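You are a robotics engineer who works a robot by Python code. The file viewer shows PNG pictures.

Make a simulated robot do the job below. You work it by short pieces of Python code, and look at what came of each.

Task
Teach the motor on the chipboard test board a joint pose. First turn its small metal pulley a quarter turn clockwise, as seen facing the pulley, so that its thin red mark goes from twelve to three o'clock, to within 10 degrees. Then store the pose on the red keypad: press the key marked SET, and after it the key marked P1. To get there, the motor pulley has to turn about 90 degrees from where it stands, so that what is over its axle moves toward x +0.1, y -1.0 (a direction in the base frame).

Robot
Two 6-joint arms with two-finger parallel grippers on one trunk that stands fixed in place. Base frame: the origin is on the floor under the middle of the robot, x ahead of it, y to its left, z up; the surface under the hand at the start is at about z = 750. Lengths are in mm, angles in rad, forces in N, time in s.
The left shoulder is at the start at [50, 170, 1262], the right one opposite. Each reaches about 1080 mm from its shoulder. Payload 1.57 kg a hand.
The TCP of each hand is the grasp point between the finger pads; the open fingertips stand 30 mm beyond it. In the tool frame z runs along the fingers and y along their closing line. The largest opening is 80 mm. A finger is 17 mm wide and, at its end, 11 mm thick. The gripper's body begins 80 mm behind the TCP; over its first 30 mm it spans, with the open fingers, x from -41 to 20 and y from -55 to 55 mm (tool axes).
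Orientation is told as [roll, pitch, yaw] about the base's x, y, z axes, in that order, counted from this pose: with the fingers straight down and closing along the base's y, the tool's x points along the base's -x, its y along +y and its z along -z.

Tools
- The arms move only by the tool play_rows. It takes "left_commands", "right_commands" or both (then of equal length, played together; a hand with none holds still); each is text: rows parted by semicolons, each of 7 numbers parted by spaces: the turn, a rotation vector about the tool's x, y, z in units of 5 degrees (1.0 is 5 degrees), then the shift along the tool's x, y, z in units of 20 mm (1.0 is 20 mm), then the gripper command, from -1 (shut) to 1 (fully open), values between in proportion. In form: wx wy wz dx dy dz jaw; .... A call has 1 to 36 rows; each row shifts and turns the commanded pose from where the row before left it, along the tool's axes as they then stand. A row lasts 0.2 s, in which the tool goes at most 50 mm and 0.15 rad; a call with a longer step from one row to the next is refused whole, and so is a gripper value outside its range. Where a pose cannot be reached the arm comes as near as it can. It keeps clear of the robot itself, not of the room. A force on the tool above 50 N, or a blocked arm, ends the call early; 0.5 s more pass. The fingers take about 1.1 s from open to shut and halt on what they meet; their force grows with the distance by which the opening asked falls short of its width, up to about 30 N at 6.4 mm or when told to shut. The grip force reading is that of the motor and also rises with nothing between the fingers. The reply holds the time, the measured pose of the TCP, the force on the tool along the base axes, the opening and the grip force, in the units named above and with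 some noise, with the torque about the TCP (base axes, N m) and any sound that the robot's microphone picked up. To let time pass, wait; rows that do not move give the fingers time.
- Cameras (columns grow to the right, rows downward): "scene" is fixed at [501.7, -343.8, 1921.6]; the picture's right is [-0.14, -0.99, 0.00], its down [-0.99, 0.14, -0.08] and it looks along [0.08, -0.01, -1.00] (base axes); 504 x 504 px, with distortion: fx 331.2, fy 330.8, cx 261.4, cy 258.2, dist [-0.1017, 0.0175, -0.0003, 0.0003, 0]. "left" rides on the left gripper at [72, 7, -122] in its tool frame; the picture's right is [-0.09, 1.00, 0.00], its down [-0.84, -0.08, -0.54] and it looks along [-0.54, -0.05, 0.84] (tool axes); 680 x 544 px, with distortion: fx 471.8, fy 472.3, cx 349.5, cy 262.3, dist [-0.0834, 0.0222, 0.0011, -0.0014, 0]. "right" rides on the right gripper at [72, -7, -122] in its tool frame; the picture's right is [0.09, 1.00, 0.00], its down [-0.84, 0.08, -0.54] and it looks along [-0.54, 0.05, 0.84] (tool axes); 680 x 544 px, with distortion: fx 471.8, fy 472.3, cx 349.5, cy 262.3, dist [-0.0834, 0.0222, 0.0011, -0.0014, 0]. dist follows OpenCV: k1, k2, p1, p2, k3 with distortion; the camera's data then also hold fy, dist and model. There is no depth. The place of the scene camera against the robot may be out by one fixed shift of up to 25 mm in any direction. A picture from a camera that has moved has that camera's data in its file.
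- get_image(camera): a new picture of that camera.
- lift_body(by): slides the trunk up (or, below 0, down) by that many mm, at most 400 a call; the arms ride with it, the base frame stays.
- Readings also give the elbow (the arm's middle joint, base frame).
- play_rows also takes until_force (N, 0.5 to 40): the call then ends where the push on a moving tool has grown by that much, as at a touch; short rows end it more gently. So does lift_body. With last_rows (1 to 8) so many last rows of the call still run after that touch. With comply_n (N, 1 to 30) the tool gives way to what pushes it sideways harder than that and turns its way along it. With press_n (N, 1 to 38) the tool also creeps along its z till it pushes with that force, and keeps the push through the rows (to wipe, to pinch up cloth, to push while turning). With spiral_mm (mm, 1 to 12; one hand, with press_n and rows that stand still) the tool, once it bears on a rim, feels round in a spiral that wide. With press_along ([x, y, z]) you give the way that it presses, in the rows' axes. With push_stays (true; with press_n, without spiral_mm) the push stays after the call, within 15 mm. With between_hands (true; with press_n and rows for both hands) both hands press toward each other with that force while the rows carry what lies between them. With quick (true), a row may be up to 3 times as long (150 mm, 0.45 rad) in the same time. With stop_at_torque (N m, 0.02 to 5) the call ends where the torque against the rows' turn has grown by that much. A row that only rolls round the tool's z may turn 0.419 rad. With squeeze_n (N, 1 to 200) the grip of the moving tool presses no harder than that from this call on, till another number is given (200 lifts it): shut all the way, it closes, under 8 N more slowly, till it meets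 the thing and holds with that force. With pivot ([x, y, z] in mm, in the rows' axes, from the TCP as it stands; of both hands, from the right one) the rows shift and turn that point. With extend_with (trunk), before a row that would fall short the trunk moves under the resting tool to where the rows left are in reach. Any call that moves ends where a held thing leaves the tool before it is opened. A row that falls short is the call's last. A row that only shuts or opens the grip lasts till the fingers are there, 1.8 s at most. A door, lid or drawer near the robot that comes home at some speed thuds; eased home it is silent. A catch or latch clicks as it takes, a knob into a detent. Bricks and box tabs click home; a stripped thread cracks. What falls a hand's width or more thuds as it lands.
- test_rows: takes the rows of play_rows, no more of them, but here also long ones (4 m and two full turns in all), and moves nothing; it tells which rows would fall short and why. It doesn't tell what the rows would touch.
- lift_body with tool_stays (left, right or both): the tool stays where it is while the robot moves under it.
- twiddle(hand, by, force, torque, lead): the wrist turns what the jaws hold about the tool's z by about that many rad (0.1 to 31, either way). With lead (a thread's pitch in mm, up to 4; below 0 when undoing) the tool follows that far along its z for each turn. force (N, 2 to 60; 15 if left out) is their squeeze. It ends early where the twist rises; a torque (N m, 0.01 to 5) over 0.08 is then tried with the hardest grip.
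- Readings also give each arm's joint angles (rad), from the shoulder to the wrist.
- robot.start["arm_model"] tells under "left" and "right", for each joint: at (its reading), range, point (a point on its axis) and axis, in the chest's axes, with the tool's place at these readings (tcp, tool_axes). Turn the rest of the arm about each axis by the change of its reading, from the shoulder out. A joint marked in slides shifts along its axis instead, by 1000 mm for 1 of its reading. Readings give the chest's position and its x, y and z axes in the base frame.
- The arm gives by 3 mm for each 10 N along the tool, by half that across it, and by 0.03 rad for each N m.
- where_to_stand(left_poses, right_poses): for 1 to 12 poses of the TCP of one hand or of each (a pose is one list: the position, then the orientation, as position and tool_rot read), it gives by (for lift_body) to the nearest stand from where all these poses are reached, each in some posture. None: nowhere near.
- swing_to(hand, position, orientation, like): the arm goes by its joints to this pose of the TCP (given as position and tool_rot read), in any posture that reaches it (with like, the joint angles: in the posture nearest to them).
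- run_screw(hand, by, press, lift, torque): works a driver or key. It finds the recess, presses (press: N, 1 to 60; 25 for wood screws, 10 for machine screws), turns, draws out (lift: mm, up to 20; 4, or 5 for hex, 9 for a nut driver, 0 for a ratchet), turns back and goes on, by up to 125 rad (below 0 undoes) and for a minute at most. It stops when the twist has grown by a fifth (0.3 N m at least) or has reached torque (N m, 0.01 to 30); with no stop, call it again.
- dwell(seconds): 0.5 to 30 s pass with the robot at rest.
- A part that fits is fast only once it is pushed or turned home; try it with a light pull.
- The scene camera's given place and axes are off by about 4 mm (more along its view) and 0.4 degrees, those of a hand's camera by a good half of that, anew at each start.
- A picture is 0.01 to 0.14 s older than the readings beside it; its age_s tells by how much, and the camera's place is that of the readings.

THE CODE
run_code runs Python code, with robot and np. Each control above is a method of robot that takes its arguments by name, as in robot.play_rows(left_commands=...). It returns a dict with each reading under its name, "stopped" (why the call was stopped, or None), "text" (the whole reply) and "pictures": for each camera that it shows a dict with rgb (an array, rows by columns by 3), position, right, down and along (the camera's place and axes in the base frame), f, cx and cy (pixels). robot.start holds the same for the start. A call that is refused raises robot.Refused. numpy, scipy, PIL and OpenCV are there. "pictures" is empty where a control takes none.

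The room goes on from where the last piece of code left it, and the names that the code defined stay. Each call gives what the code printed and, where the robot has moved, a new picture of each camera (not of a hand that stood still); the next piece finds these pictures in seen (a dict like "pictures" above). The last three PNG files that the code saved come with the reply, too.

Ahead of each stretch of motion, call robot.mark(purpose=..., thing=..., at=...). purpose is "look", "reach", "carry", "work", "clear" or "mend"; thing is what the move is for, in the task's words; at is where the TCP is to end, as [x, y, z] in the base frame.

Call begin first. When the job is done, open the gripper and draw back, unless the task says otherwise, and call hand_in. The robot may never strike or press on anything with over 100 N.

Request:
begin()

```text
The code runs in /workdir/runs/start0.
time_s: 0.0
left_position: [793.1, 168.1, 1040.1]
left_tool_rot: [0.0, 0.0, 0.0]
left_contact_force: [0.8, -0.4, 0.2]
left_wrist_torque: [-0.02, -0.03, 0.01]
left_finger_gap: 79.8
left_grasp_force: 0.0
left_joint angles: [0.0, 0.0, 0.159, 0.185, 0.0, -1.571, 0.0]
left_elbow: [692.0, 173.5, 1263.9]
right_position: [426.9, -550.0, 1039.6]
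right_tool_rot: [-0.003, 0.0, 0.0]
right_contact_force: [0.7, 0.5, 0.0]
right_wrist_torque: [0.0, -0.01, 0.02]
right_finger_gap: 79.8
right_grasp_force: 0.0
right_joint angles: [0.789, 0.0, 0.066, 0.066, -0.002, -1.569, -0.789]
right_elbow: [356.1, -476.7, 1265.4]
trunk travel left (down, up): [-767.0, 203.0]
chest position: [0.0, 0.9, 1261.0]
chest axes: [[1.0, 0.0, -0.0005], [0.0, 1.0, 0.0005], [0.0005, -0.0005, 1.0]]
at 0 s; pictures: scene, right, left
```

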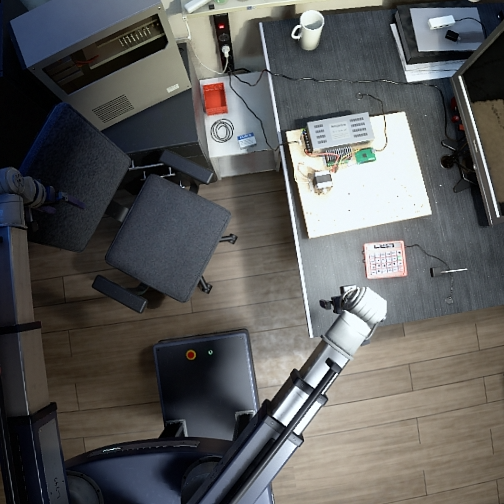

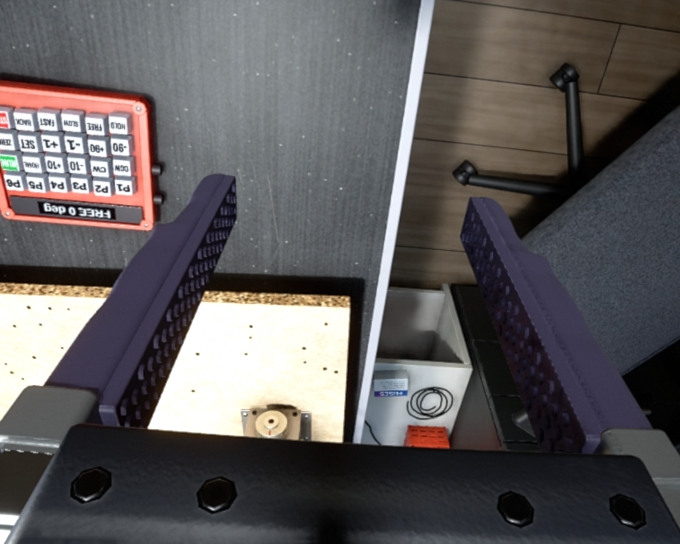

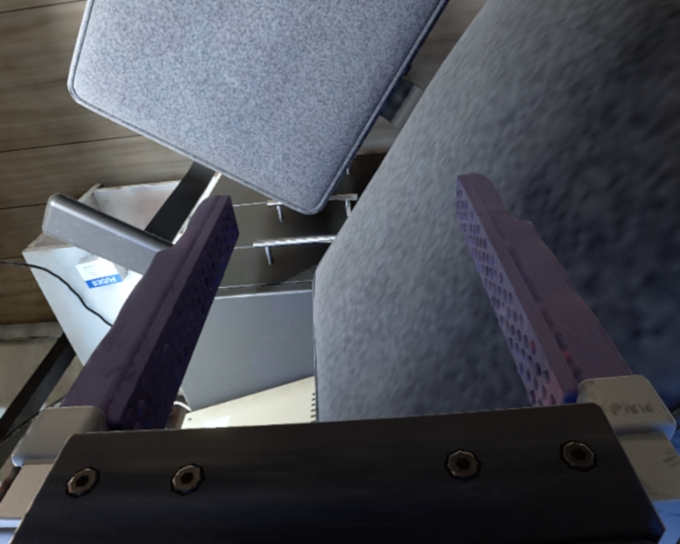

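```python
import cv2, json
from PIL import Image
S=robot.start
print(S.keys())
for k,p in S['pictures'].items():
    print(k,{a:b for a,b in p.items() if a!='rgb'})
print(S['arm_model'])
def crop(p,x0,y0,x1,y1,s,name,rot=False):
    im=p['rgb'][y0:y1,x0:x1]
    im=cv2.resize(im,None,fx=s,fy=s,interpolation=cv2.INTER_CUBIC)
    if rot: im=im[::-1,::-1]
    Image.fromarray(np.ascontiguousarray(im)).save(name)
P0=S['pictures']
crop(P0['scene'],280,100,440,290,6,'a.png')
crop(P0['right'],220,380,340,460,8,'b.png')
crop(P0['right'],0,70,180,240,6,'c.png',True)
```

```text
dict_keys(['stopped', 'text', 'time_s', 'left_position', 'left_tool_rot', 'left_contact_force', 'left_wrist_torque', 'left_finger_gap', 'left_grasp_force', 'left_joint angles', 'left_elbow', 'right_position', 'right_tool_rot', 'right_contact_force', 'right_wrist_torque', 'right_finger_gap', 'right_grasp_force', 'right_joint angles', 'right_elbow', 'trunk travel left (down, up)', 'chest position', 'chest axes', 'pictures', 'arm_model'])
scene {'position': array([ 501.7, -343.8, 1921.6]), 'right': array([-0.14  , -0.9902,  0.    ]), 'down': array([-0.987 ,  0.1395, -0.0795]), 'along': array([ 0.0787, -0.0111, -0.9968]), 'f': 331.2, 'cx': 261.4, 'cy': 258.2, 'fy': 330.8, 'dist': array([-0.1017,  0.0175, -0.0003,  0.0003,  0.    ]), 'model': 'radial', 'age_s': 0.095}
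right {'position': array([ 354.2, -557. , 1163. ]), 'right': array([-0.0919,  0.9958, -0.0019]), 'down': array([0.837 , 0.0783, 0.5416]), 'along': array([ 0.5394,  0.0481, -0.8407]), 'f': 471.8, 'cx': 349.5, 'cy': 262.3, 'fy': 472.3, 'dist': array([-0.0834,  0.0222,  0.0011, -0.0014,  0.    ]), 'model': 'radial', 'age_s': 0.035}
left {'position': array([ 720.1,  176.6, 1163.3]), 'right': array([0.0906, 0.9958, 0.002 ]), 'down': array([ 0.8368, -0.0772,  0.5422]), 'along': array([ 0.5401, -0.0475, -0.8403]), 'f': 471.8, 'cx': 349.5, 'cy': 262.3, 'fy': 472.3, 'dist': array([-0.0834,  0.0222,  0.0011, -0.0014,  0.    ]), 'model': 'radial', 'age_s': 0.022}
{'left': {'at': [0.0, 0.0, 0.15813, 0.18448, 0.0, -1.5708, 0.0], 'range': [[-1.8675, 1.8675], [0.0, 0.0], [0.0, 0.24435], [0.0, 0.24435], [-2.86234, 2.86234], [-2.00713, 2.00713], [-3.00197, 3.00197]], 'point': [[49.5, 170.6, -109.4], [49.4, 170.7, 0.6], [487.6, 170.7, 0.8], [692.0, 170.7, 0.9], [692.0, 170.7, 0.9], [792.0, 170.7, 1.0], [792.0, 170.6, -64.0]], 'axis': [[-0.0005, 0.0005, 1.0], [0.0, 0.0, 0.0], [1.0, 0.0, 0.0005], [1.0, 0.0, 0.0005], [-1.0, 0.0, -0.0005], [0.0, -1.0, 0.0005], [-0.0004, 0.0005, 1.0]], 'slides': [False, False, True, True, False, False, False], 'tcp': [792.1, 170.6, -219.0], 'tool_axes': [[-1.0, 0.0, -0.0004], [0.0, 1.0, -0.0005], [0.0004, -0.0005, -1.0]]}, 'right': {'at': [0.78941, 0.0, 0.0665, 0.0665, -0.00105, -1.56905, -0.78871], 'range': [[-1.8675, 1.8675], [0.0, 0.0], [0.0, 0.24435], [0.0, 0.24435], [-2.86234, 2.86234], [-2.00713, 2.00713], [-3.00197, 3.00197]], 'point': [[49.5, -169.4, -109.2], [49.4, -169.3, 0.8], [293.5, -415.4, 1.0], [354.4, -476.8, 1.1], [354.4, -476.8, 1.1], [424.9, -547.8, 1.2], [424.9, -548.0, -63.8]], 'axis': [[0.0005, -0.0005, -1.0], [0.0, 0.0, 0.0], [0.7042, -0.71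, 0.0007], [0.7042, -0.71, 0.0007], [0.7042, -0.71, 0.0007], [-0.71, -0.7042, 0.001], [0.001, -0.0025, -1.0]], 'slides': [False, False, True, True, False, False, False], 'tcp': [425.1, -548.4, -218.8], 'tool_axes': [[-1.0, 0.0008, -0.001], [0.0007, 1.0, -0.0025], [0.001, -0.0025, -1.0]]}}
at 0 s; pictures: a.png, b.png, c.png
```

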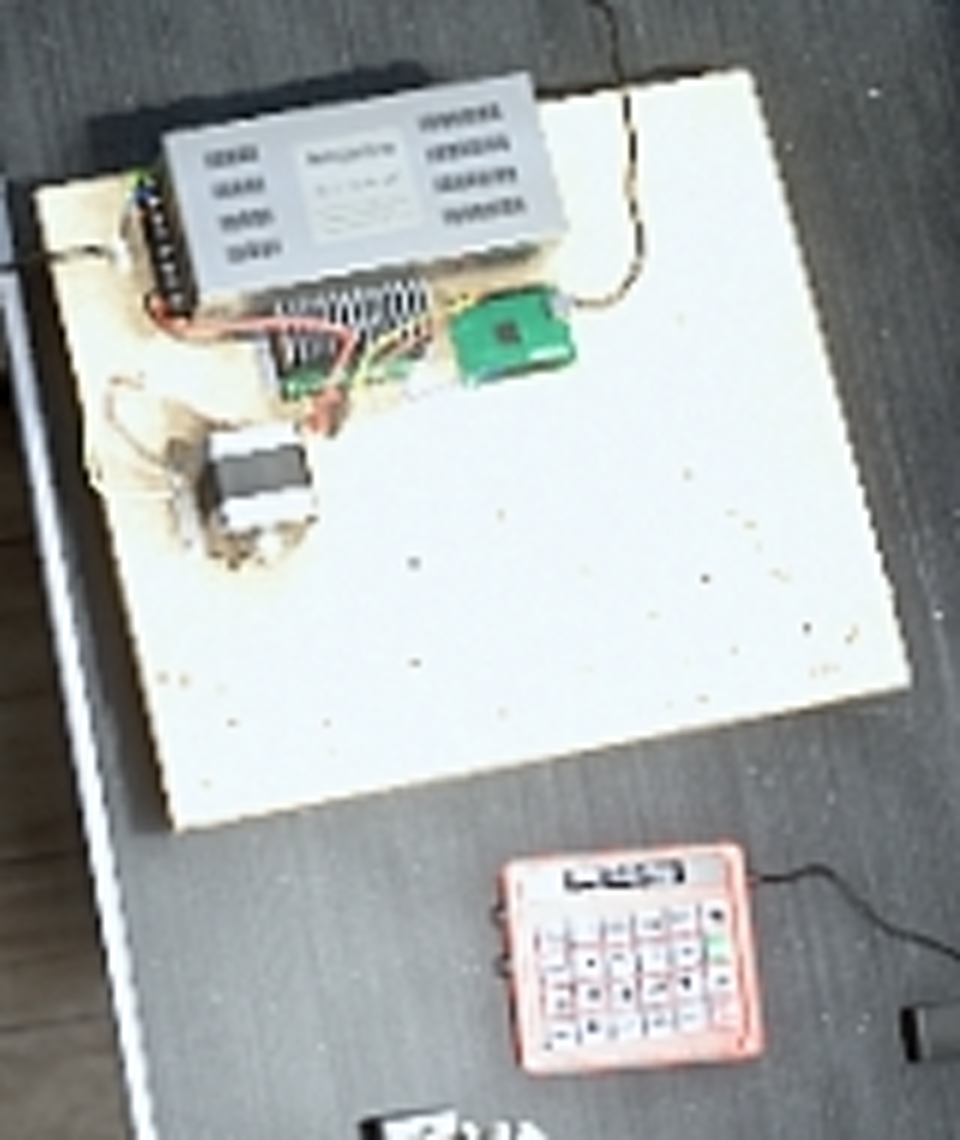

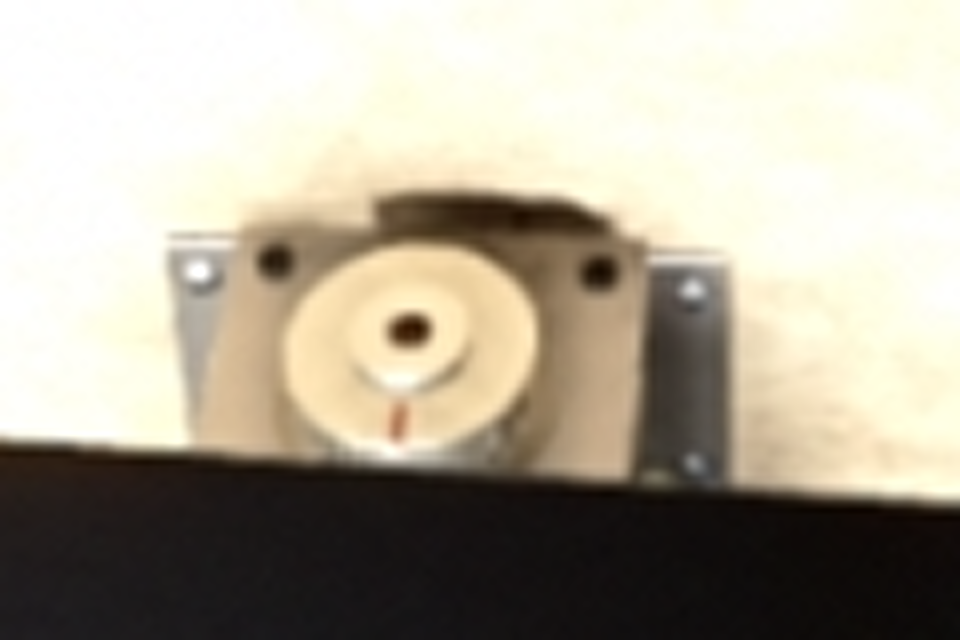

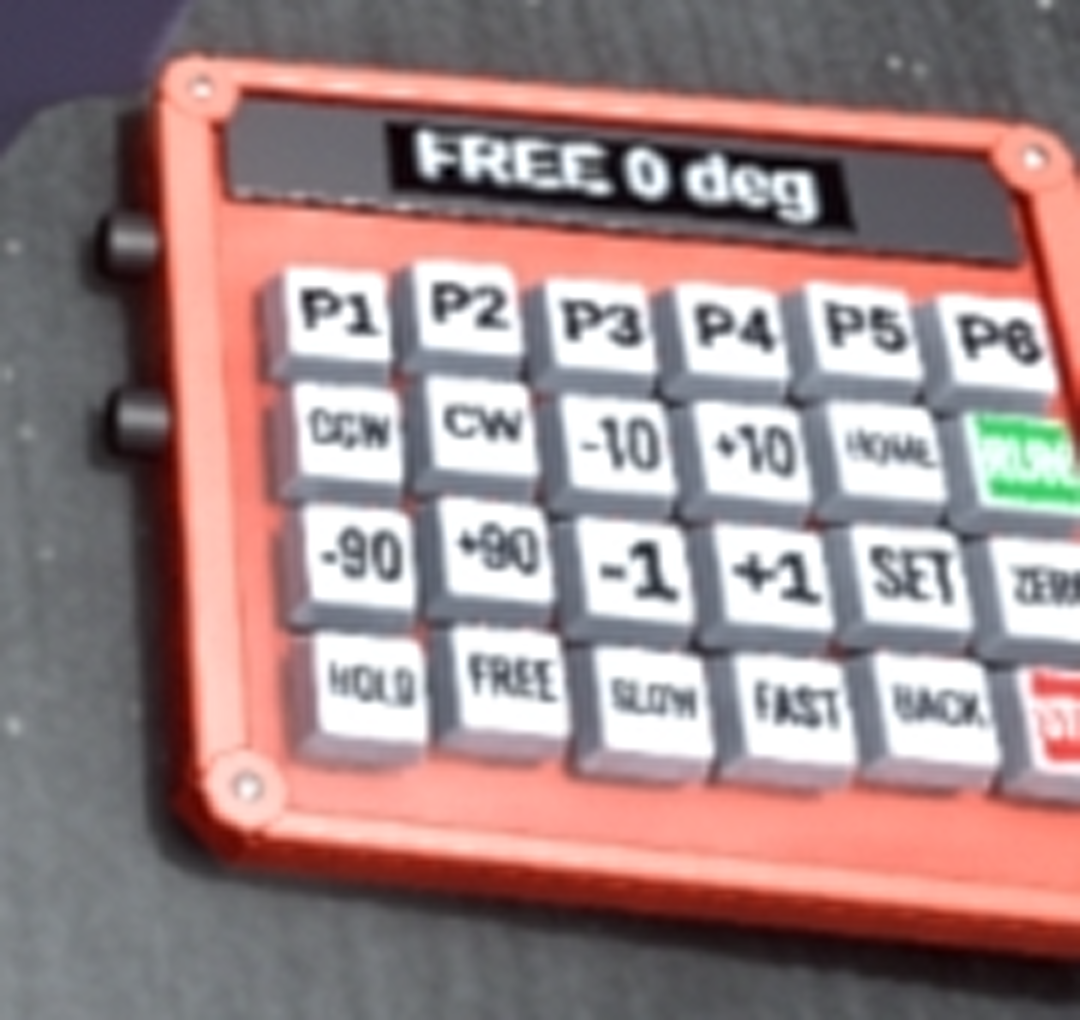

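```python
from scipy.spatial.transform import Rotation as Rot
def ray(p,u,v):
    K=np.array([[p['f'],0,p['cx']],[0,p['fy'],p['cy']],[0,0,1]])
    n=cv2.undistortPointsIter(np.array([[[u,v]]],float),K,np.array(p['dist']),None,None,(3,100,1e-9))[0,0]
    d=n[0]*p['right']+n[1]*p['down']+p['along']
    return np.array(p['position']),d/np.linalg.norm(d)
def onz(p,u,v,z):
    o,d=ray(p,u,v); return o+d*(z-o[2])/d[2]
def tri(obs):
    A=np.zeros((3,3));b=np.zeros(3);R=[]
    for p,u,v in obs:
        o,d=ray(p,u,v);M=np.eye(3)-np.outer(d,d);A+=M;b+=M@o;R.append((M,o))
    X=np.linalg.solve(A,b)
    return X,[float(np.linalg.norm(M@(X-o))) for M,o in R]
def proj(p,X):
    X=np.atleast_2d(X)-p['position']
    c=np.stack([X@p['right'],X@p['down'],X@p['along']],1)
    K=np.array([[p['f'],0,p['cx']],[0,p['fy'],p['cy']],[0,0,1]])
    return cv2.projectPoints(c.astype(float),np.zeros(3),np.zeros(3),K,np.array(p['dist']))[0][:,0]
np.set_printoptions(precision=2,suppress=True)
sc,rc=P0['scene'],P0['right']
def a(u,v): return (sc,280+(u+.5)/6-.5,100+(v+.5)/6-.5)
def b(u,v): return (rc,220+(u+.5)/8-.5,380+(v+.5)/8-.5)
def c(u,v): return (rc,(1080-u-.5)/6-.5,70+(1020-v-.5)/6-.5)
print('board corner',tri([a(176,830),(rc,349,308)]))
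print('pulley hub',tri([a(270,560),b(408,328)]))
print('keypad TL screw',tri([a(510,868),c(201,89)]))
print('keypad TR screw',tri([a(735,853),c(1033,158)]))
print('keypad BL screw',tri([a(533,1062),c(246,788)]))
print('P1',tri([a(553,932),c(336,312)]))
print('SET',tri([a(687,985),c(912,577)]))
for z in (750,768,770):
    print(z,onz(rc,349,308,z),onz(rc,349,296,z),onz(rc,0,294,z),onz(rc,343,440,z))
    print(onz(*a(176,830),z),onz(*a(910,684),z),onz(*a(748,72),z),onz(*a(35,190),z))
    print('base',onz(*b(168,236),z),onz(*b(728,254),z))
print(robot.test_rows(right_commands="0 0 0 0 0 5 1; 0 0 0 0 0 5 1")['text'])
print(robot.where_to_stand(right_poses=[[830,-600,810,0,0,0]]))
crop(P0['scene'],0,0,252,330,4,'a.png')
```

```text
board corner (array([ 637.26, -529.42,  801.75]), [2.7757432372351767, 2.775743237235565])
pulley hub (array([ 778.15, -601.66,  829.75]), [2.7768929465207535, 2.7768929465206953])
keypad TL screw (array([ 590.92, -734.44,  754.37]), [4.45401340378048, 4.4540134037803325])
keypad TR screw (array([ 579.1 , -862.37,  774.02]), [2.532846762952036, 2.532846762952068])
keypad BL screw (array([ 474.67, -726.86,  756.39]), [2.8828523468410765, 2.8828523468410787])
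P1 (array([ 549.26, -749.9 ,  760.52]), [2.6101271960537713, 2.610127196053676])
SET (array([ 505.24, -817.53,  781.28]), [3.5544551357075123, 3.554455135707399])
750 [ 679.31 -528.37  750.  ] [ 662.76 -529.89  750.  ] [ 698.37 -924.66  750.  ] [ 912.99 -515.23  750.  ]
[ 642.52 -535.22  750.  ] [  670.15 -1001.01   750.  ] [1076.14 -977.64  750.  ] [1051.22 -511.6   750.  ]
base [ 861.76 -655.33  750.  ] [ 856.61 -562.99  750.  ]
768 [ 665.14 -529.62  768.  ] [ 649.32 -531.08  768.  ] [ 683.37 -908.64  768.  ] [ 888.64 -517.05  768.  ]
[ 640.36 -532.28  768.  ] [ 667.57 -990.91  768.  ] [1067.31 -967.9   768.  ] [1042.78 -509.02  768.  ]
base [ 839.64 -651.04  768.  ] [ 834.71 -562.73  768.  ]
770 [ 663.57 -529.76  770.  ] [ 647.82 -531.21  770.  ] [ 681.7  -906.86  770.  ] [ 885.93 -517.25  770.  ]
[ 640.12 -531.95  770.  ] [ 667.28 -989.79  770.  ] [1066.33 -966.82  770.  ] [1041.84 -508.74  770.  ]
base [ 837.18 -650.56  770.  ] [ 832.28 -562.7   770.  ]
right hand would fall short: row 1, 2 (row 1: the arm can't take that pose from this posture; short by 99.0 mm and 0.0 rad; the last pose is in reach with the trunk moved by -200.0 mm; with extend_with the robot looks for a place from which the rows are in reach)
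{'stopped': None, 'text': 'by: None', 'by': None, 'pictures': {}}
at 0 s; pictures: scene, a.png
```

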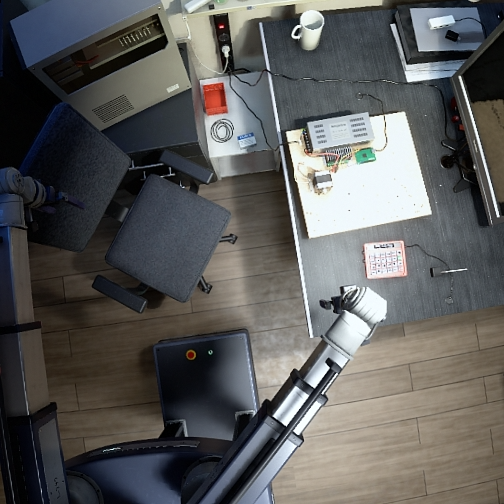

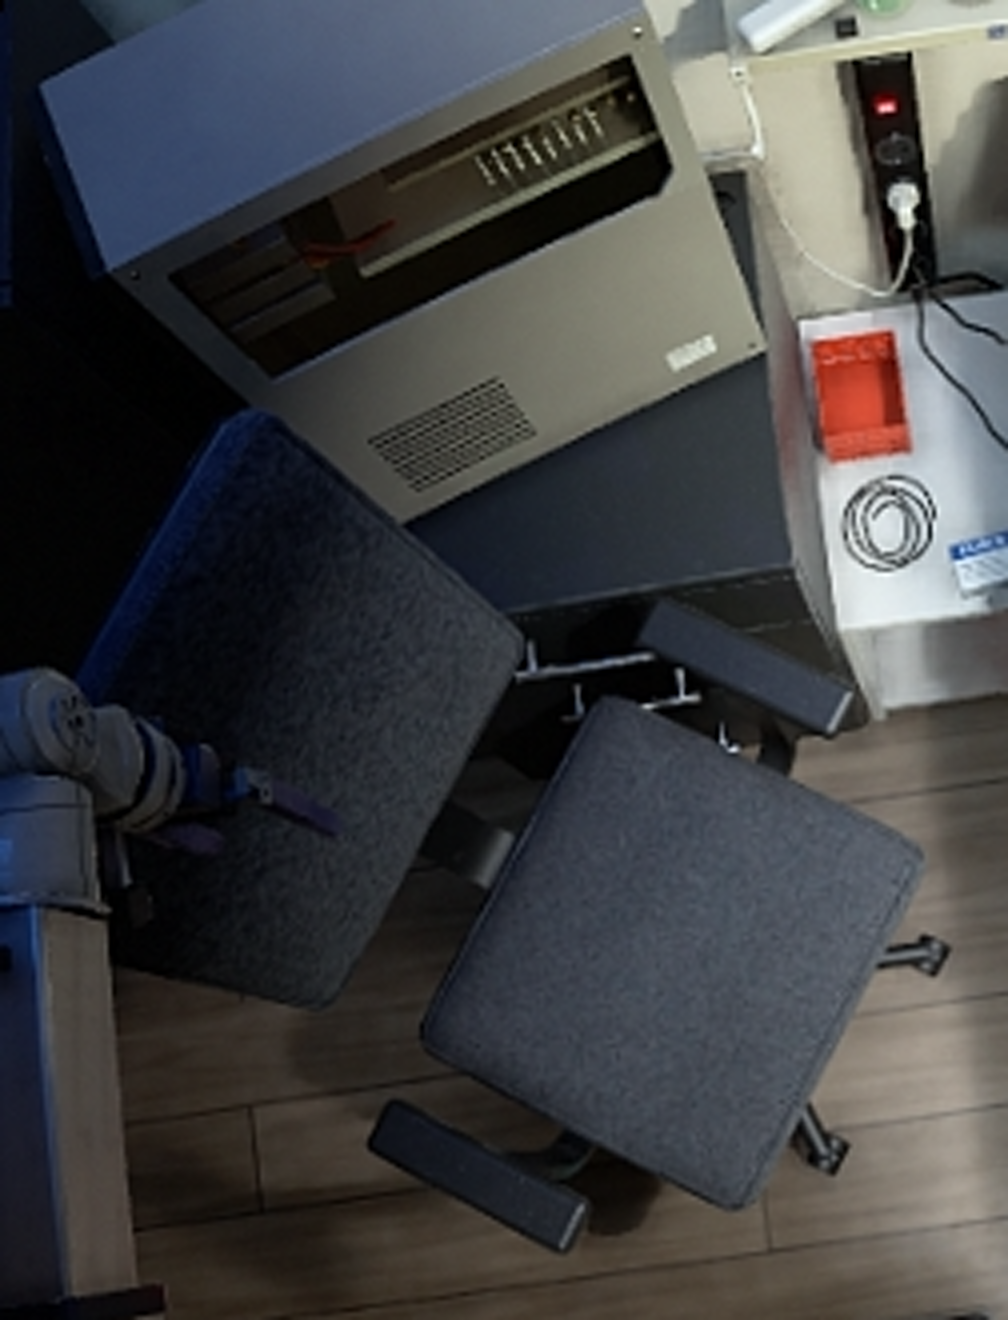

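```python
for d in (0.1,0.25,0.5,1,1.5,2,3):
    print(d*20, robot.test_rows(right_commands=f"0 0 0 0 0 {d} 1")['text'])
print(robot.test_rows(right_commands=";".join(["0 0 0 0 0 0.25 1"]*16)))
for pose in ([790,-600,830,0,0,0],[790,-600,810,0,-1.0,0.1],[790,-600,810,0,-1.57,0.1],[505,-817,810,0,0,0]):
    print(pose,robot.where_to_stand(right_poses=[pose])['text'])
lc=P0['left']
def a4(u,v): return (sc,(u+.5)/4-.5,(v+.5)/4-.5)
print('seat rear corner far',tri([a4(603,700),(lc,314,213)]))
print('seat front corner far',tri([a4(922,855),(lc,70,92)]))
print('armrest far front',tri([a4(843,712),(lc,48,213)]))
print('back lower far',tri([a4(522,645),(lc,314,280)]))
for z in (500,600,650,700):
    print(z,'near armrest',onz(*a4(385,1120),z),onz(*a4(575,1230),z),'seat near rear',onz(*a4(425,1040),z),'back low near',onz(*a4(325,1005),z))
for z in (900,950,1000,1050,1100):
    print(z,'back top far',onz(*a4(240,412),z),'top edge',onz(*a4(80,675),z),'side near',onz(*a4(115,965),z))
crop(sc,0,200,400,504,3,'a.png')
```

```text
2.0 every row is in reach
5.0 right hand would fall short: row 1 (row 1: the arm can't take that pose from this posture; short by 5.0 mm and 0.0 rad; no clear posture reaches the last pose from here; with extend_with the robot looks for a place from which the rows are in reach)
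10.0 right hand would fall short: row 1 (row 1: the arm can't take that pose from this posture; short by 10.0 mm and 0.0 rad; no clear posture reaches the last pose from here; with extend_with the robot looks for a place from which the rows are in reach)
20 right hand would fall short: row 1 (row 1: the arm can't take that pose from this posture; short by 20.0 mm and 0.0 rad; no clear posture reaches the last pose from here; with extend_with the robot looks for a place from which the rows are in reach)
30.0 right hand would fall short: row 1 (row 1: the arm can't take that pose from this posture; short by 30.0 mm and 0.0 rad; no clear posture reaches the last pose from here; with extend_with the robot looks for a place from which the rows are in reach)
40 right hand would fall short: row 1 (row 1: the arm can't take that pose from this posture; short by 39.0 mm and 0.0 rad; no clear posture reaches the last pose from here; with extend_with the robot looks for a place from which the rows are in reach)
60 right hand would fall short: row 1 (row 1: the arm can't take that pose from this posture; short by 60.0 mm and 0.0 rad; no clear posture reaches the last pose from here; with extend_with the robot looks for a place from which the rows are in reach)
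{'stopped': None, 'text': "right hand would fall short: row 1, 2, 3, 4, 5, 6, 7, 8, 9, 10, 11, 12, 13, 14, 15, 16 (row 1: the arm can't take that pose from this posture; short by 5.0 mm and 0.0 rad; no clear posture reaches the last pose from here; with extend_with the robot looks for a place from which the rows are in reach)", 'right hand would fall short': "row 1, 2, 3, 4, 5, 6, 7, 8, 9, 10, 11, 12, 13, 14, 15, 16 (row 1: the arm can't take that pose from this posture; short by 5.0 mm and 0.0 rad; no clear posture reaches the last pose from here; with extend_with the robot looks for a place from which the rows are in reach)", 'pictures': {}}
[790, -600, 830, 0, 0, 0] by: None
[790, -600, 810, 0, -1.0, 0.1] by: None
[790, -600, 810, 0, -1.57, 0.1] by: None
[505, -817, 810, 0, 0, 0] by: None
seat rear corner far (array([1065.75,   88.44,  470.46]), [1.264652074311014, 1.2646520743117062])
seat front corner far (array([ 836.43, -249.12,  457.64]), [0.899594067806794, 0.8995940678066703])
armrest far front (array([ 937.43, -205.21,  669.68]), [3.324457217981781, 3.324457217981643])
back lower far (array([1055.13,  102.6 ,  677.78]), [0.6695712653676207, 0.6695712653676378])
500 near armrest [622.05 374.79 500.  ] [475.01 175.29 500.  ] seat near rear [703.53 319.77 500.  ] back low near [758.73 431.58 500.  ]
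600 near armrest [613.59 324.24 600.  ] [476.88 138.77 600.  ] seat near rear [689.33 273.09 600.  ] back low near [740.65 377.04 600.  ]
650 near armrest [609.35 298.97 650.  ] [477.82 120.51 650.  ] seat near rear [682.23 249.75 650.  ] back low near [731.61 349.76 650.  ]
700 near armrest [605.12 273.69 700.  ] [478.76 102.26 700.  ] seat near rear [675.13 226.41 700.  ] back low near [722.57 322.49 700.  ]
900 back top far [1209.81  255.47  900.  ] top edge [998.17 411.   900.  ] side near [745.53 393.01 900.  ]
950 back top far [1175.16  226.14  950.  ] top edge [973.87 374.06 950.  ] side near [733.6  356.95 950.  ]
1000 back top far [1140.5   196.81 1000.  ] top edge [ 949.58  337.12 1000.  ] side near [ 721.67  320.89 1000.  ]
1050 back top far [1105.84  167.48 1050.  ] top edge [ 925.28  300.17 1050.  ] side near [ 709.73  284.83 1050.  ]
1100 back top far [1071.19  138.15 1100.  ] top edge [ 900.98  263.23 1100.  ] side near [ 697.8   248.77 1100.  ]
at 0 s; pictures: scene, a.png
```

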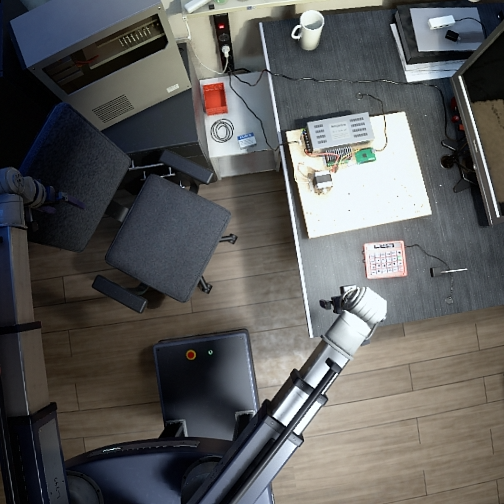

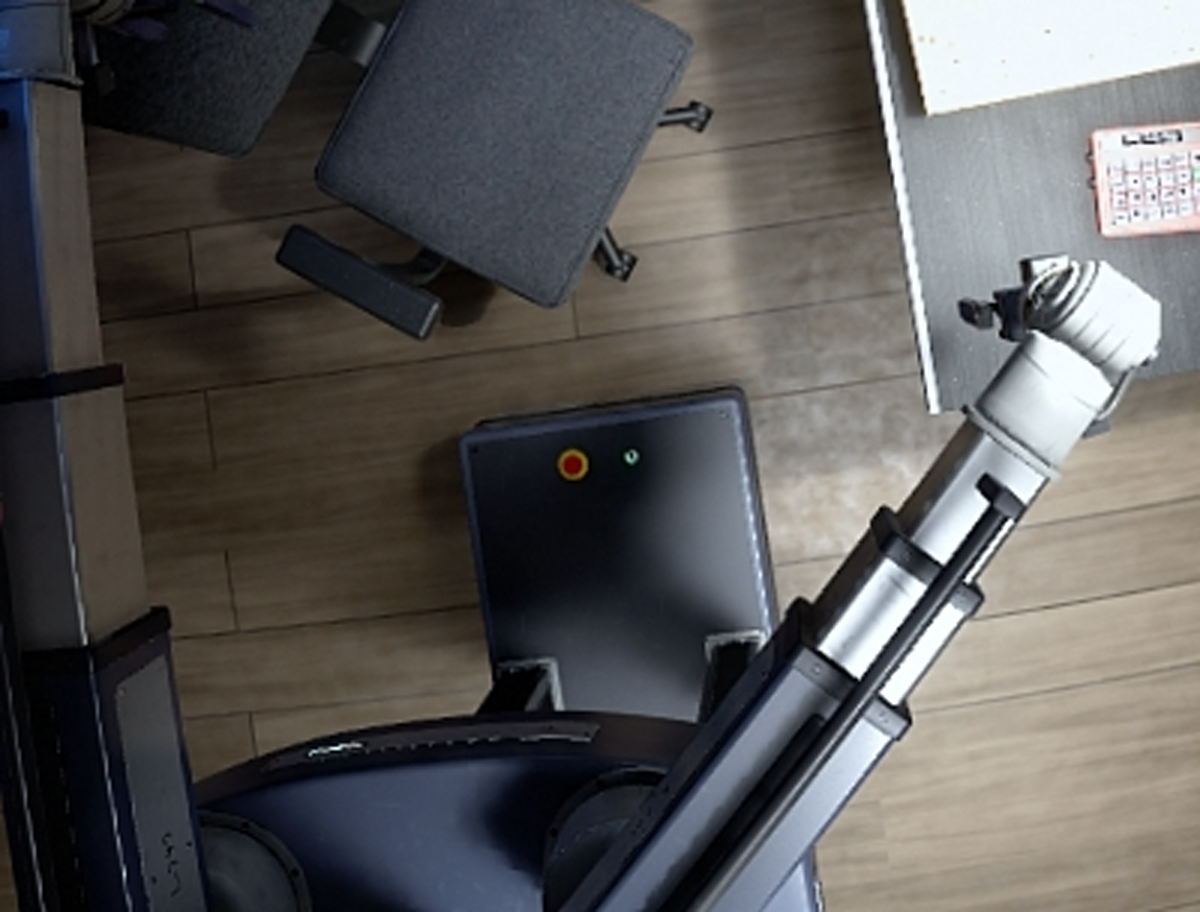

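```python
def avg(cam,n=6):
    ps=[robot.get_image(camera=cam)['pictures'][cam] for i in range(n)]
    p=dict(ps[-1]); p['rgb']=np.clip(np.mean([q['rgb'].astype(float) for q in ps],0)+.5,0,255).astype(np.uint8)
    for k in ('position','right','down','along'): p[k]=np.mean([q[k] for q in ps],0)
    return p
r0=avg('right'); s0=avg('scene'); l0=avg('left')
print(r0['position'],r0['along'])
crop(r0,220,380,340,460,8,'b.png')
crop(s0,300,160,350,210,18,'a.png')
# left hand's way down, drawn in its own picture
im=l0['rgb'].copy()
for dz in range(0,360,50):
    pts=[[793+sx*9,168+sy*52,1010-dz] for sx,sy in((-1,-1),(1,-1),(1,1),(-1,1))]
    cv2.polylines(im,[proj(l0,np.array(pts)).astype(np.int32)],True,(255,255,0),1)
for dz in (340,):
    pts=[[793+sx,168+sy*55,1120-dz] for sx,sy in((-20,-1),(41,-1),(41,1),(-20,1))]
    cv2.polylines(im,[proj(l0,np.array(pts)).astype(np.int32)],True,(255,0,0),1)
Image.fromarray(im).save('c.png')
print(robot.get_image(camera='right').keys())
```

```text
[ 354.2 -557.  1163. ] [ 0.54  0.05 -0.84]
dict_keys(['stopped', 'text', 'taken', 'pictures'])
at 0 s; pictures: b.png, a.png, c.png
```

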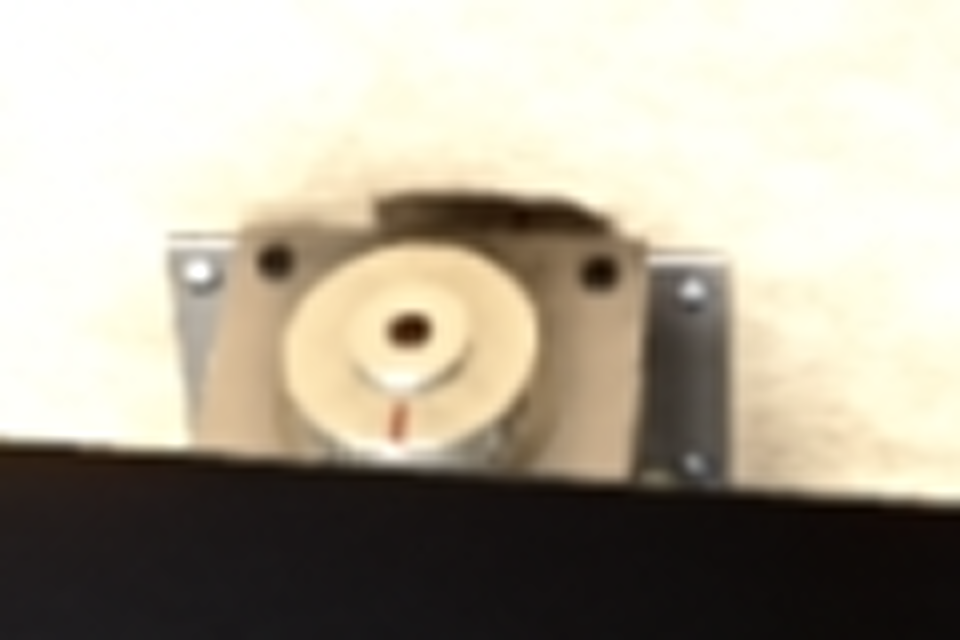

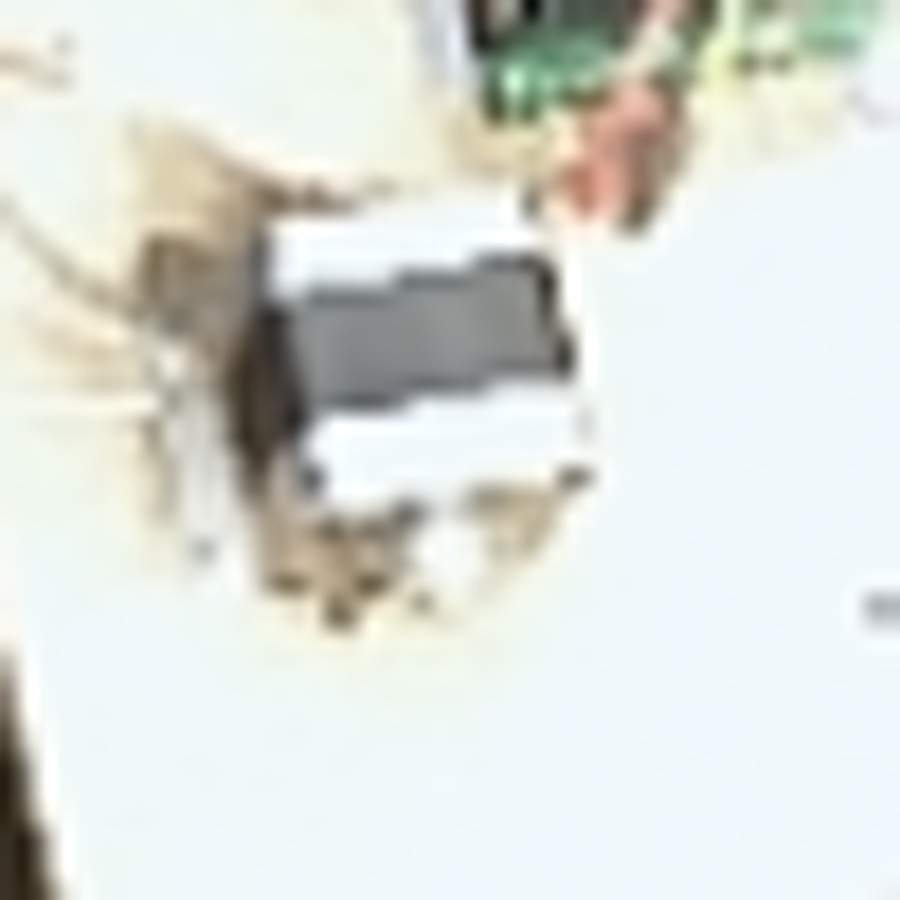

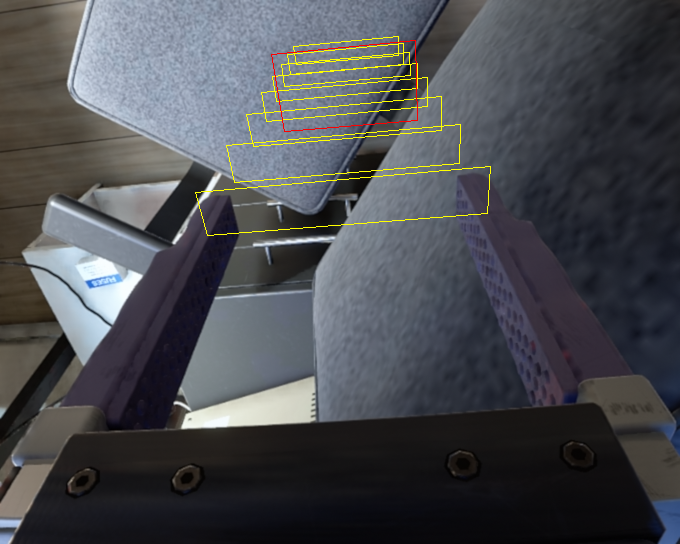

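```python
R0=np.diag([-1.,1,-1])
def Rof(rpy): return Rot.from_euler('xyz',rpy).as_matrix()@R0
def pose(r,h='right'): return np.array(r[h+'_position'],float),Rof(r[h+'_tool_rot'])
def onplane(p,u,v,X0,n):
    o,d=ray(p,u,v); return o+d*((X0-o)@n)/(d@n)
yaw=0.059
ax=np.array([np.cos(yaw),np.sin(yaw),0]); lat=np.array([-np.sin(yaw),np.cos(yaw),0]); up=np.array([0,0,1.])
F=np.array([836,-606.6,768])
print('bolts',onplane(*b(275,260),F,ax),onplane(*b(598,272),F,ax))
for dd in (10,15,20,25,30):
    print(dd,[onplane(*b(u,v),F-dd*ax,ax) for u,v in((412,347),(283,350),(540,340),(408,328))])
def rows(p0,Ra,poses,jaws):
    out=[];p,R=p0,Ra
    for (q,Q),j in zip(poses,jaws):
        w=Rot.from_matrix(R.T@Q).as_rotvec()/np.radians(5); d=R.T@(q-p)/20
        out.append(' '.join(f'{x:.5f}' for x in [*w,*d,j])); p,R=q,Q
    return ';'.join(out)
def jaw(mm): return mm/40-1
def Rtool(al,phi):
    z=np.cos(al)*ax-np.sin(al)*up; y=lat; x=np.cross(y,z)
    return Rot.from_rotvec(ax*phi).as_matrix()@np.stack([x,y,z],1)
def ease(n): 
    t=np.arange(1,n+1)/n; return 0.5*t+0.5*(3*t*t-2*t**3)
AM=S['arm_model']
def fk(q,r,h='right'):
    m=AM[h];R=np.eye(3);t=np.zeros(3)
    for i in range(7):
        a_=np.array(m['axis'][i]);dq=q[i]-m['at'][i];pt=np.array(m['point'][i])
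        if i==5: W=R@pt+t
        if not a_.any(): continue
        if m['slides'][i]: t=t+R@(a_*dq*1000)
        else:
            Q=Rot.from_rotvec(a_/np.linalg.norm(a_)*dq).as_matrix(); t=t+R@(pt-Q@pt); R=R@Q
    C=np.array(r['chest axes']).T; c0=np.array(r['chest position'])
    return c0+C@(R@np.array(m['tcp'])+t), C@R@np.array(m['tool_axes']).T, c0+C@W
print(fk(S['right_joint angles'],S),S['right_position'])
print(fk(S['left_joint angles'],S,'left'),S['left_position'])
G=np.array([818,-607.5,801]);h=125;L=244
al=np.arcsin(h/L/np.cos(np.pi/4)); Rg=Rtool(al,-np.pi/4)
Wg=G-L*Rg[:,2]; print(np.degrees(al),Wg)
p,R=pose(S); W0=p-220*R[:,2]
print(W0,np.linalg.norm(Rot.from_matrix(R.T@Rg).as_rotvec()))
crop(r0,150,160,260,270,8,'a.png');crop(r0,440,180,560,290,8,'b.png')
```

```text
bolts [ 837.58 -633.3   772.85] [ 834.59 -582.72  773.29]
10 [array([ 826.1 , -608.6 ,  796.46]), array([ 827.23, -627.73,  797.74]), array([ 824.98, -589.63,  794.48]), array([ 826.16, -609.67,  792.99])]
15 [array([ 821.06, -608.04,  800.37]), array([ 822.18, -626.98,  801.65]), array([ 819.95, -589.28,  798.42]), array([ 821.12, -609.11,  796.94])]
20 [array([ 816.02, -607.49,  804.29]), array([ 817.12, -626.22,  805.55]), array([ 814.92, -588.94,  802.35]), array([ 816.08, -608.54,  800.9 ])]
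25 [array([ 810.98, -606.94,  808.21]), array([ 812.07, -625.47,  809.45]), array([ 809.89, -588.59,  806.29]), array([ 811.04, -607.98,  804.85])]
30 [array([ 805.94, -606.39,  812.12]), array([ 807.02, -624.71,  813.35]), array([ 804.86, -588.24,  810.23]), array([ 806.  , -607.42,  808.8 ])]
(array([ 424.3 , -546.68, 1041.71]), array([[-1., -0., -0.],
       [ 0.,  1., -0.],
       [ 0., -0., -1.]]), array([ 424.35, -546.04, 1261.71])) [426.9, -550.0, 1039.6]
(array([ 793.34,  171.61, 1041.69]), array([[-1., -0., -0.],
       [ 0.,  1.,  0.],
       [ 0., -0., -1.]]), array([ 793.39,  171.6 , 1261.69])) [793.1, 168.1, 1040.1]
46.4268251302262 [ 642.74 -492.63  926.  ]
[ 426.9  -549.34 1259.6 ] 1.0949431366976028
at 0 s; pictures: a.png, b.png
```

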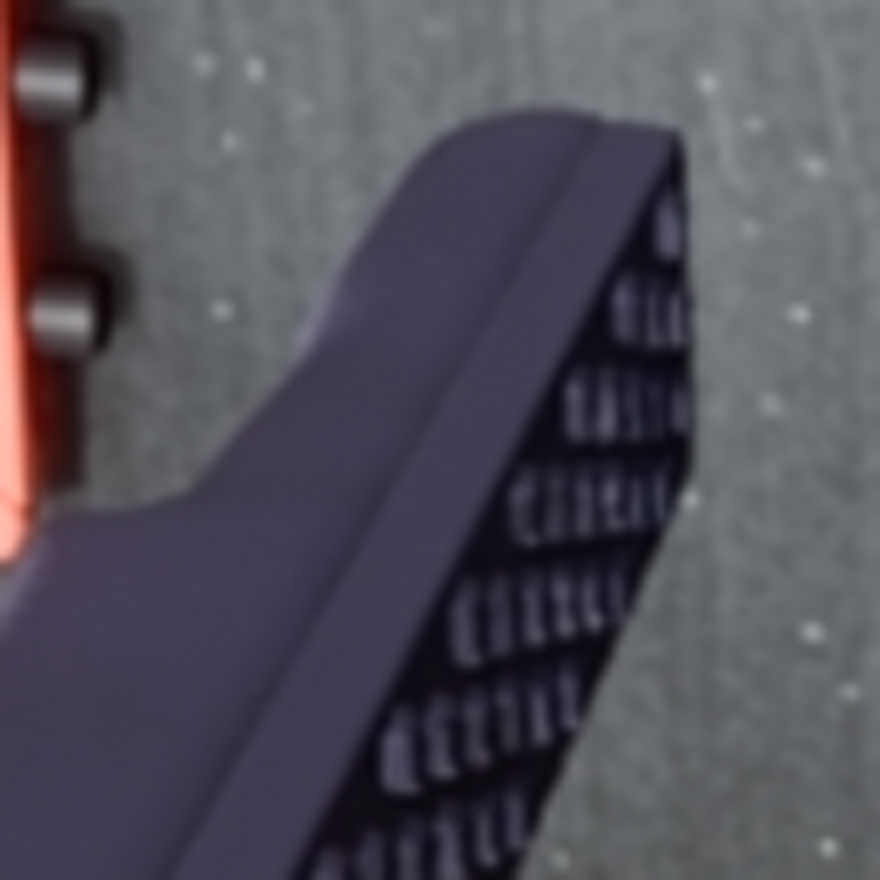

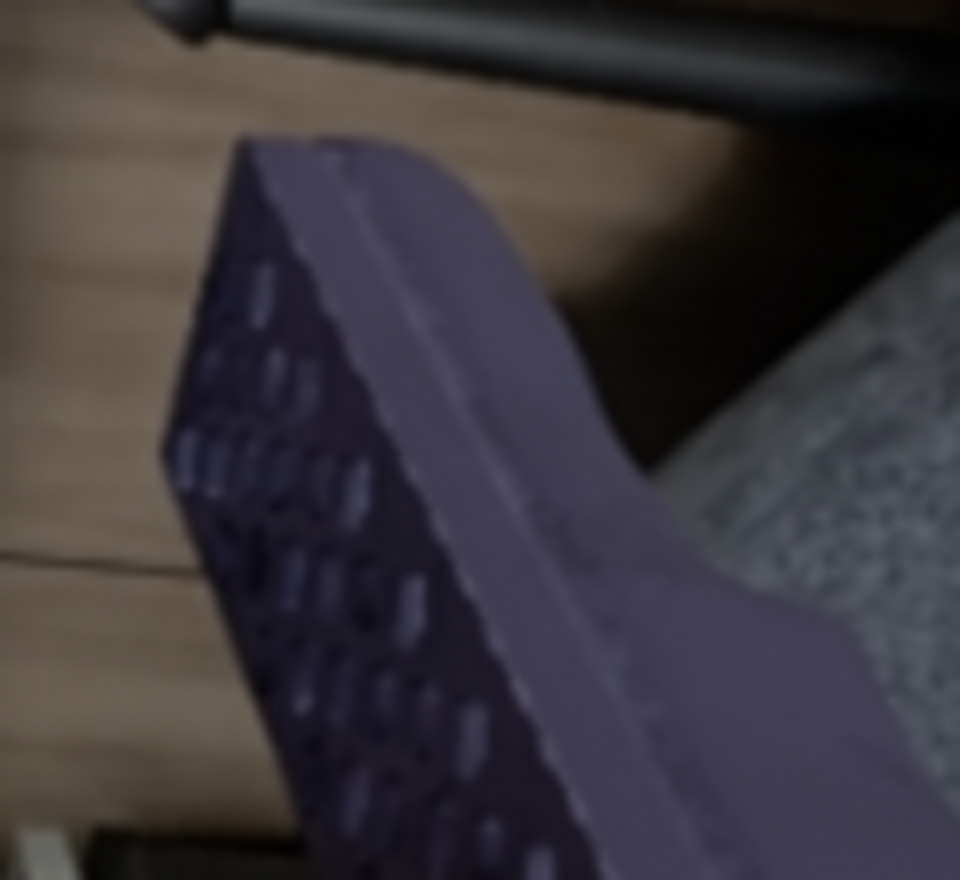

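```python
p,R=pose(S)
loc=np.array([[8.5,-39.9,30],[-8.5,-39.9,30],[8.5,39.9,30],[-8.5,39.9,30]])
print(proj(r0,p+loc@R.T))
tips0=np.array([[150+681/8-.5,160+131/8-.5],[150+694/8-.5,160+468/8-.5],[440+241/8-.5,180+135/8-.5],[440+160/8-.5,180+455/8-.5]]);print(tips0)
L=248
al=np.arcsin(h/L/np.cos(np.pi/4)); Rg=Rtool(al,-np.pi/4)
W1=G-L*Rg[:,2]-55*ax; W1[2]=W0[2]
def wpath(Wa,Ra,Wb,Rb,n):
    w=Rot.from_matrix(Ra.T@Rb).as_rotvec(); out=[]
    for t in ease(n):
        Q=Ra@Rot.from_rotvec(w*t).as_matrix(); out.append((Wa+(Wb-Wa)*t+220*Q[:,2],Q))
    return out
n=11
ps=wpath(W0,R,W1,Rg,n)
rr=rows(p,R,ps,[jaw(46)]*n)
pl,Rl=pose(S,'left'); pl1=np.array([720,115,pl[2]])
rl=rows(pl,Rl,[(pl+(pl1-pl)*t,Rl) for t in ease(n)],[1]*n)
print(ps[-1][0],robot.test_rows(right_commands=rr,left_commands=rl)['text'])
# also test the turn (at this height)
Gh=G.copy();Gh[2]=W0[2]-h
tp=[]
for ph in np.radians(np.linspace(-45,45,19)):
    Q=Rtool(np.arcsin(h/L/np.cos(ph)),ph); tp.append((Gh-(L-220)*Q[:,2],Q))
print(robot.test_rows(right_commands=rows(p,R,ps+tp,[0]*30))['text'])
```

```text
[[238.2  170.09]
 [239.63 213.89]
 [465.1  189.65]
 [455.17 231.43]]
[[234.62 175.88]
 [236.25 218.  ]
 [469.62 196.38]
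 [459.5  236.38]]
[ 742.66 -597.81 1148.71] every row is in reach
every row is in reach
at 0 s; pictures: scene
```

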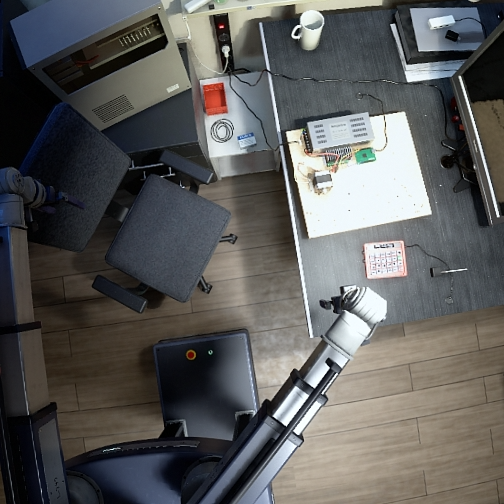

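```python
robot.mark(purpose="reach",thing="motor pulley",at=[743,-598,815])
r1=robot.play_rows(right_commands=rr,left_commands=rl)
print(r1['text'])
cmdp,cmdR=ps[-1]
v1=avg('right',3)
r2=robot.lift_body(by=-185)
print(r2['text'])
v2=avg('right')
uv=proj(v2,G)[0];print(uv)
def around(p,X,hw,s,name,rot=False):
    u,v=proj(p,X)[0]; x0=int(np.clip(u-hw,0,680-2*hw)); y0=int(np.clip(v-hw,0,544-2*hw))
    crop(p,x0,y0,x0+2*hw,y0+2*hw,s,name,rot); print(name,x0,y0,s)
    if rot: return lambda a_,b_:(p,x0+(2*hw*s-a_-.5)/s-.5,y0+(2*hw*s-b_-.5)/s-.5)
    return lambda a_,b_:(p,x0+(a_+.5)/s-.5,y0+(b_+.5)/s-.5)
f2=around(v2,G+15*ax,100,5,'a.png')
```

```text
time_s: 3.5
left_position: [719.2, 115.8, 1041.3]
left_tool_rot: [0.002, 0.001, 0.0]
left_contact_force: [-0.2, 0.2, 0.2]
left_wrist_torque: [0.01, -0.01, -0.02]
left_finger_gap: 79.8
left_grasp_force: 0.1
left_joint angles: [-0.079, 0.0, 0.122, 0.148, 0.0, -1.571, 0.079]
left_elbow: [618.0, 125.6, 1262.2]
right_position: [741.2, -595.2, 1150.1]
right_tool_rot: [-0.952, -0.522, 0.669]
right_contact_force: [0.6, 0.3, -0.1]
right_wrist_torque: [-0.02, -0.01, 0.03]
right_finger_gap: 45.9
right_grasp_force: 0.0
right_joint angles: [0.548, 0.0, 0.11, 0.11, -0.026, -0.527, -0.929]
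right_elbow: [493.5, -440.0, 1259.9]
left joints allow a turn about the tool's z of: [2.967, -2.793]
right joints allow a turn about the tool's z of: [3.84, -2.094]
trunk travel left (down, up): [-767.0, 203.0]
chest position: [0.1, 0.9, 1261.0]
chest axes: [[1.0, 0.0, -0.0005], [0.0, 1.0, 0.0005], [0.0005, -0.0005, 1.0]]
time_s: 6.3
left_position: [719.8, 118.5, 854.2]
left_tool_rot: [0.002, 0.001, 0.0]
left_contact_force: [-0.5, -1.2, -0.2]
left_wrist_torque: [0.03, -0.01, 0.02]
left_finger_gap: 79.8
left_grasp_force: 0.1
left_joint angles: [-0.077, 0.0, 0.122, 0.148, 0.0, -1.571, 0.077]
left_elbow: [621.0, 128.1, 1077.2]
right_position: [740.0, -596.3, 966.0]
right_tool_rot: [-0.952, -0.521, 0.666]
right_contact_force: [0.0, 0.4, -0.1]
right_wrist_torque: [-0.01, 0.03, -0.02]
right_finger_gap: 45.9
right_grasp_force: 0.1
right_joint angles: [0.548, 0.0, 0.11, 0.11, -0.024, -0.527, -0.929]
right_elbow: [493.4, -441.3, 1077.9]
trunk travel left (down, up): [-582.0, 388.0]
chest position: [1.2, 0.2, 1075.8]
chest axes: [[1.0, 0.0, -0.0006], [0.0, 1.0, 0.0005], [0.0006, -0.0005, 1.0]]
[546.09  70.11]
a.png 434 0 5
at 6 s; pictures: scene, right, left, a.png
```

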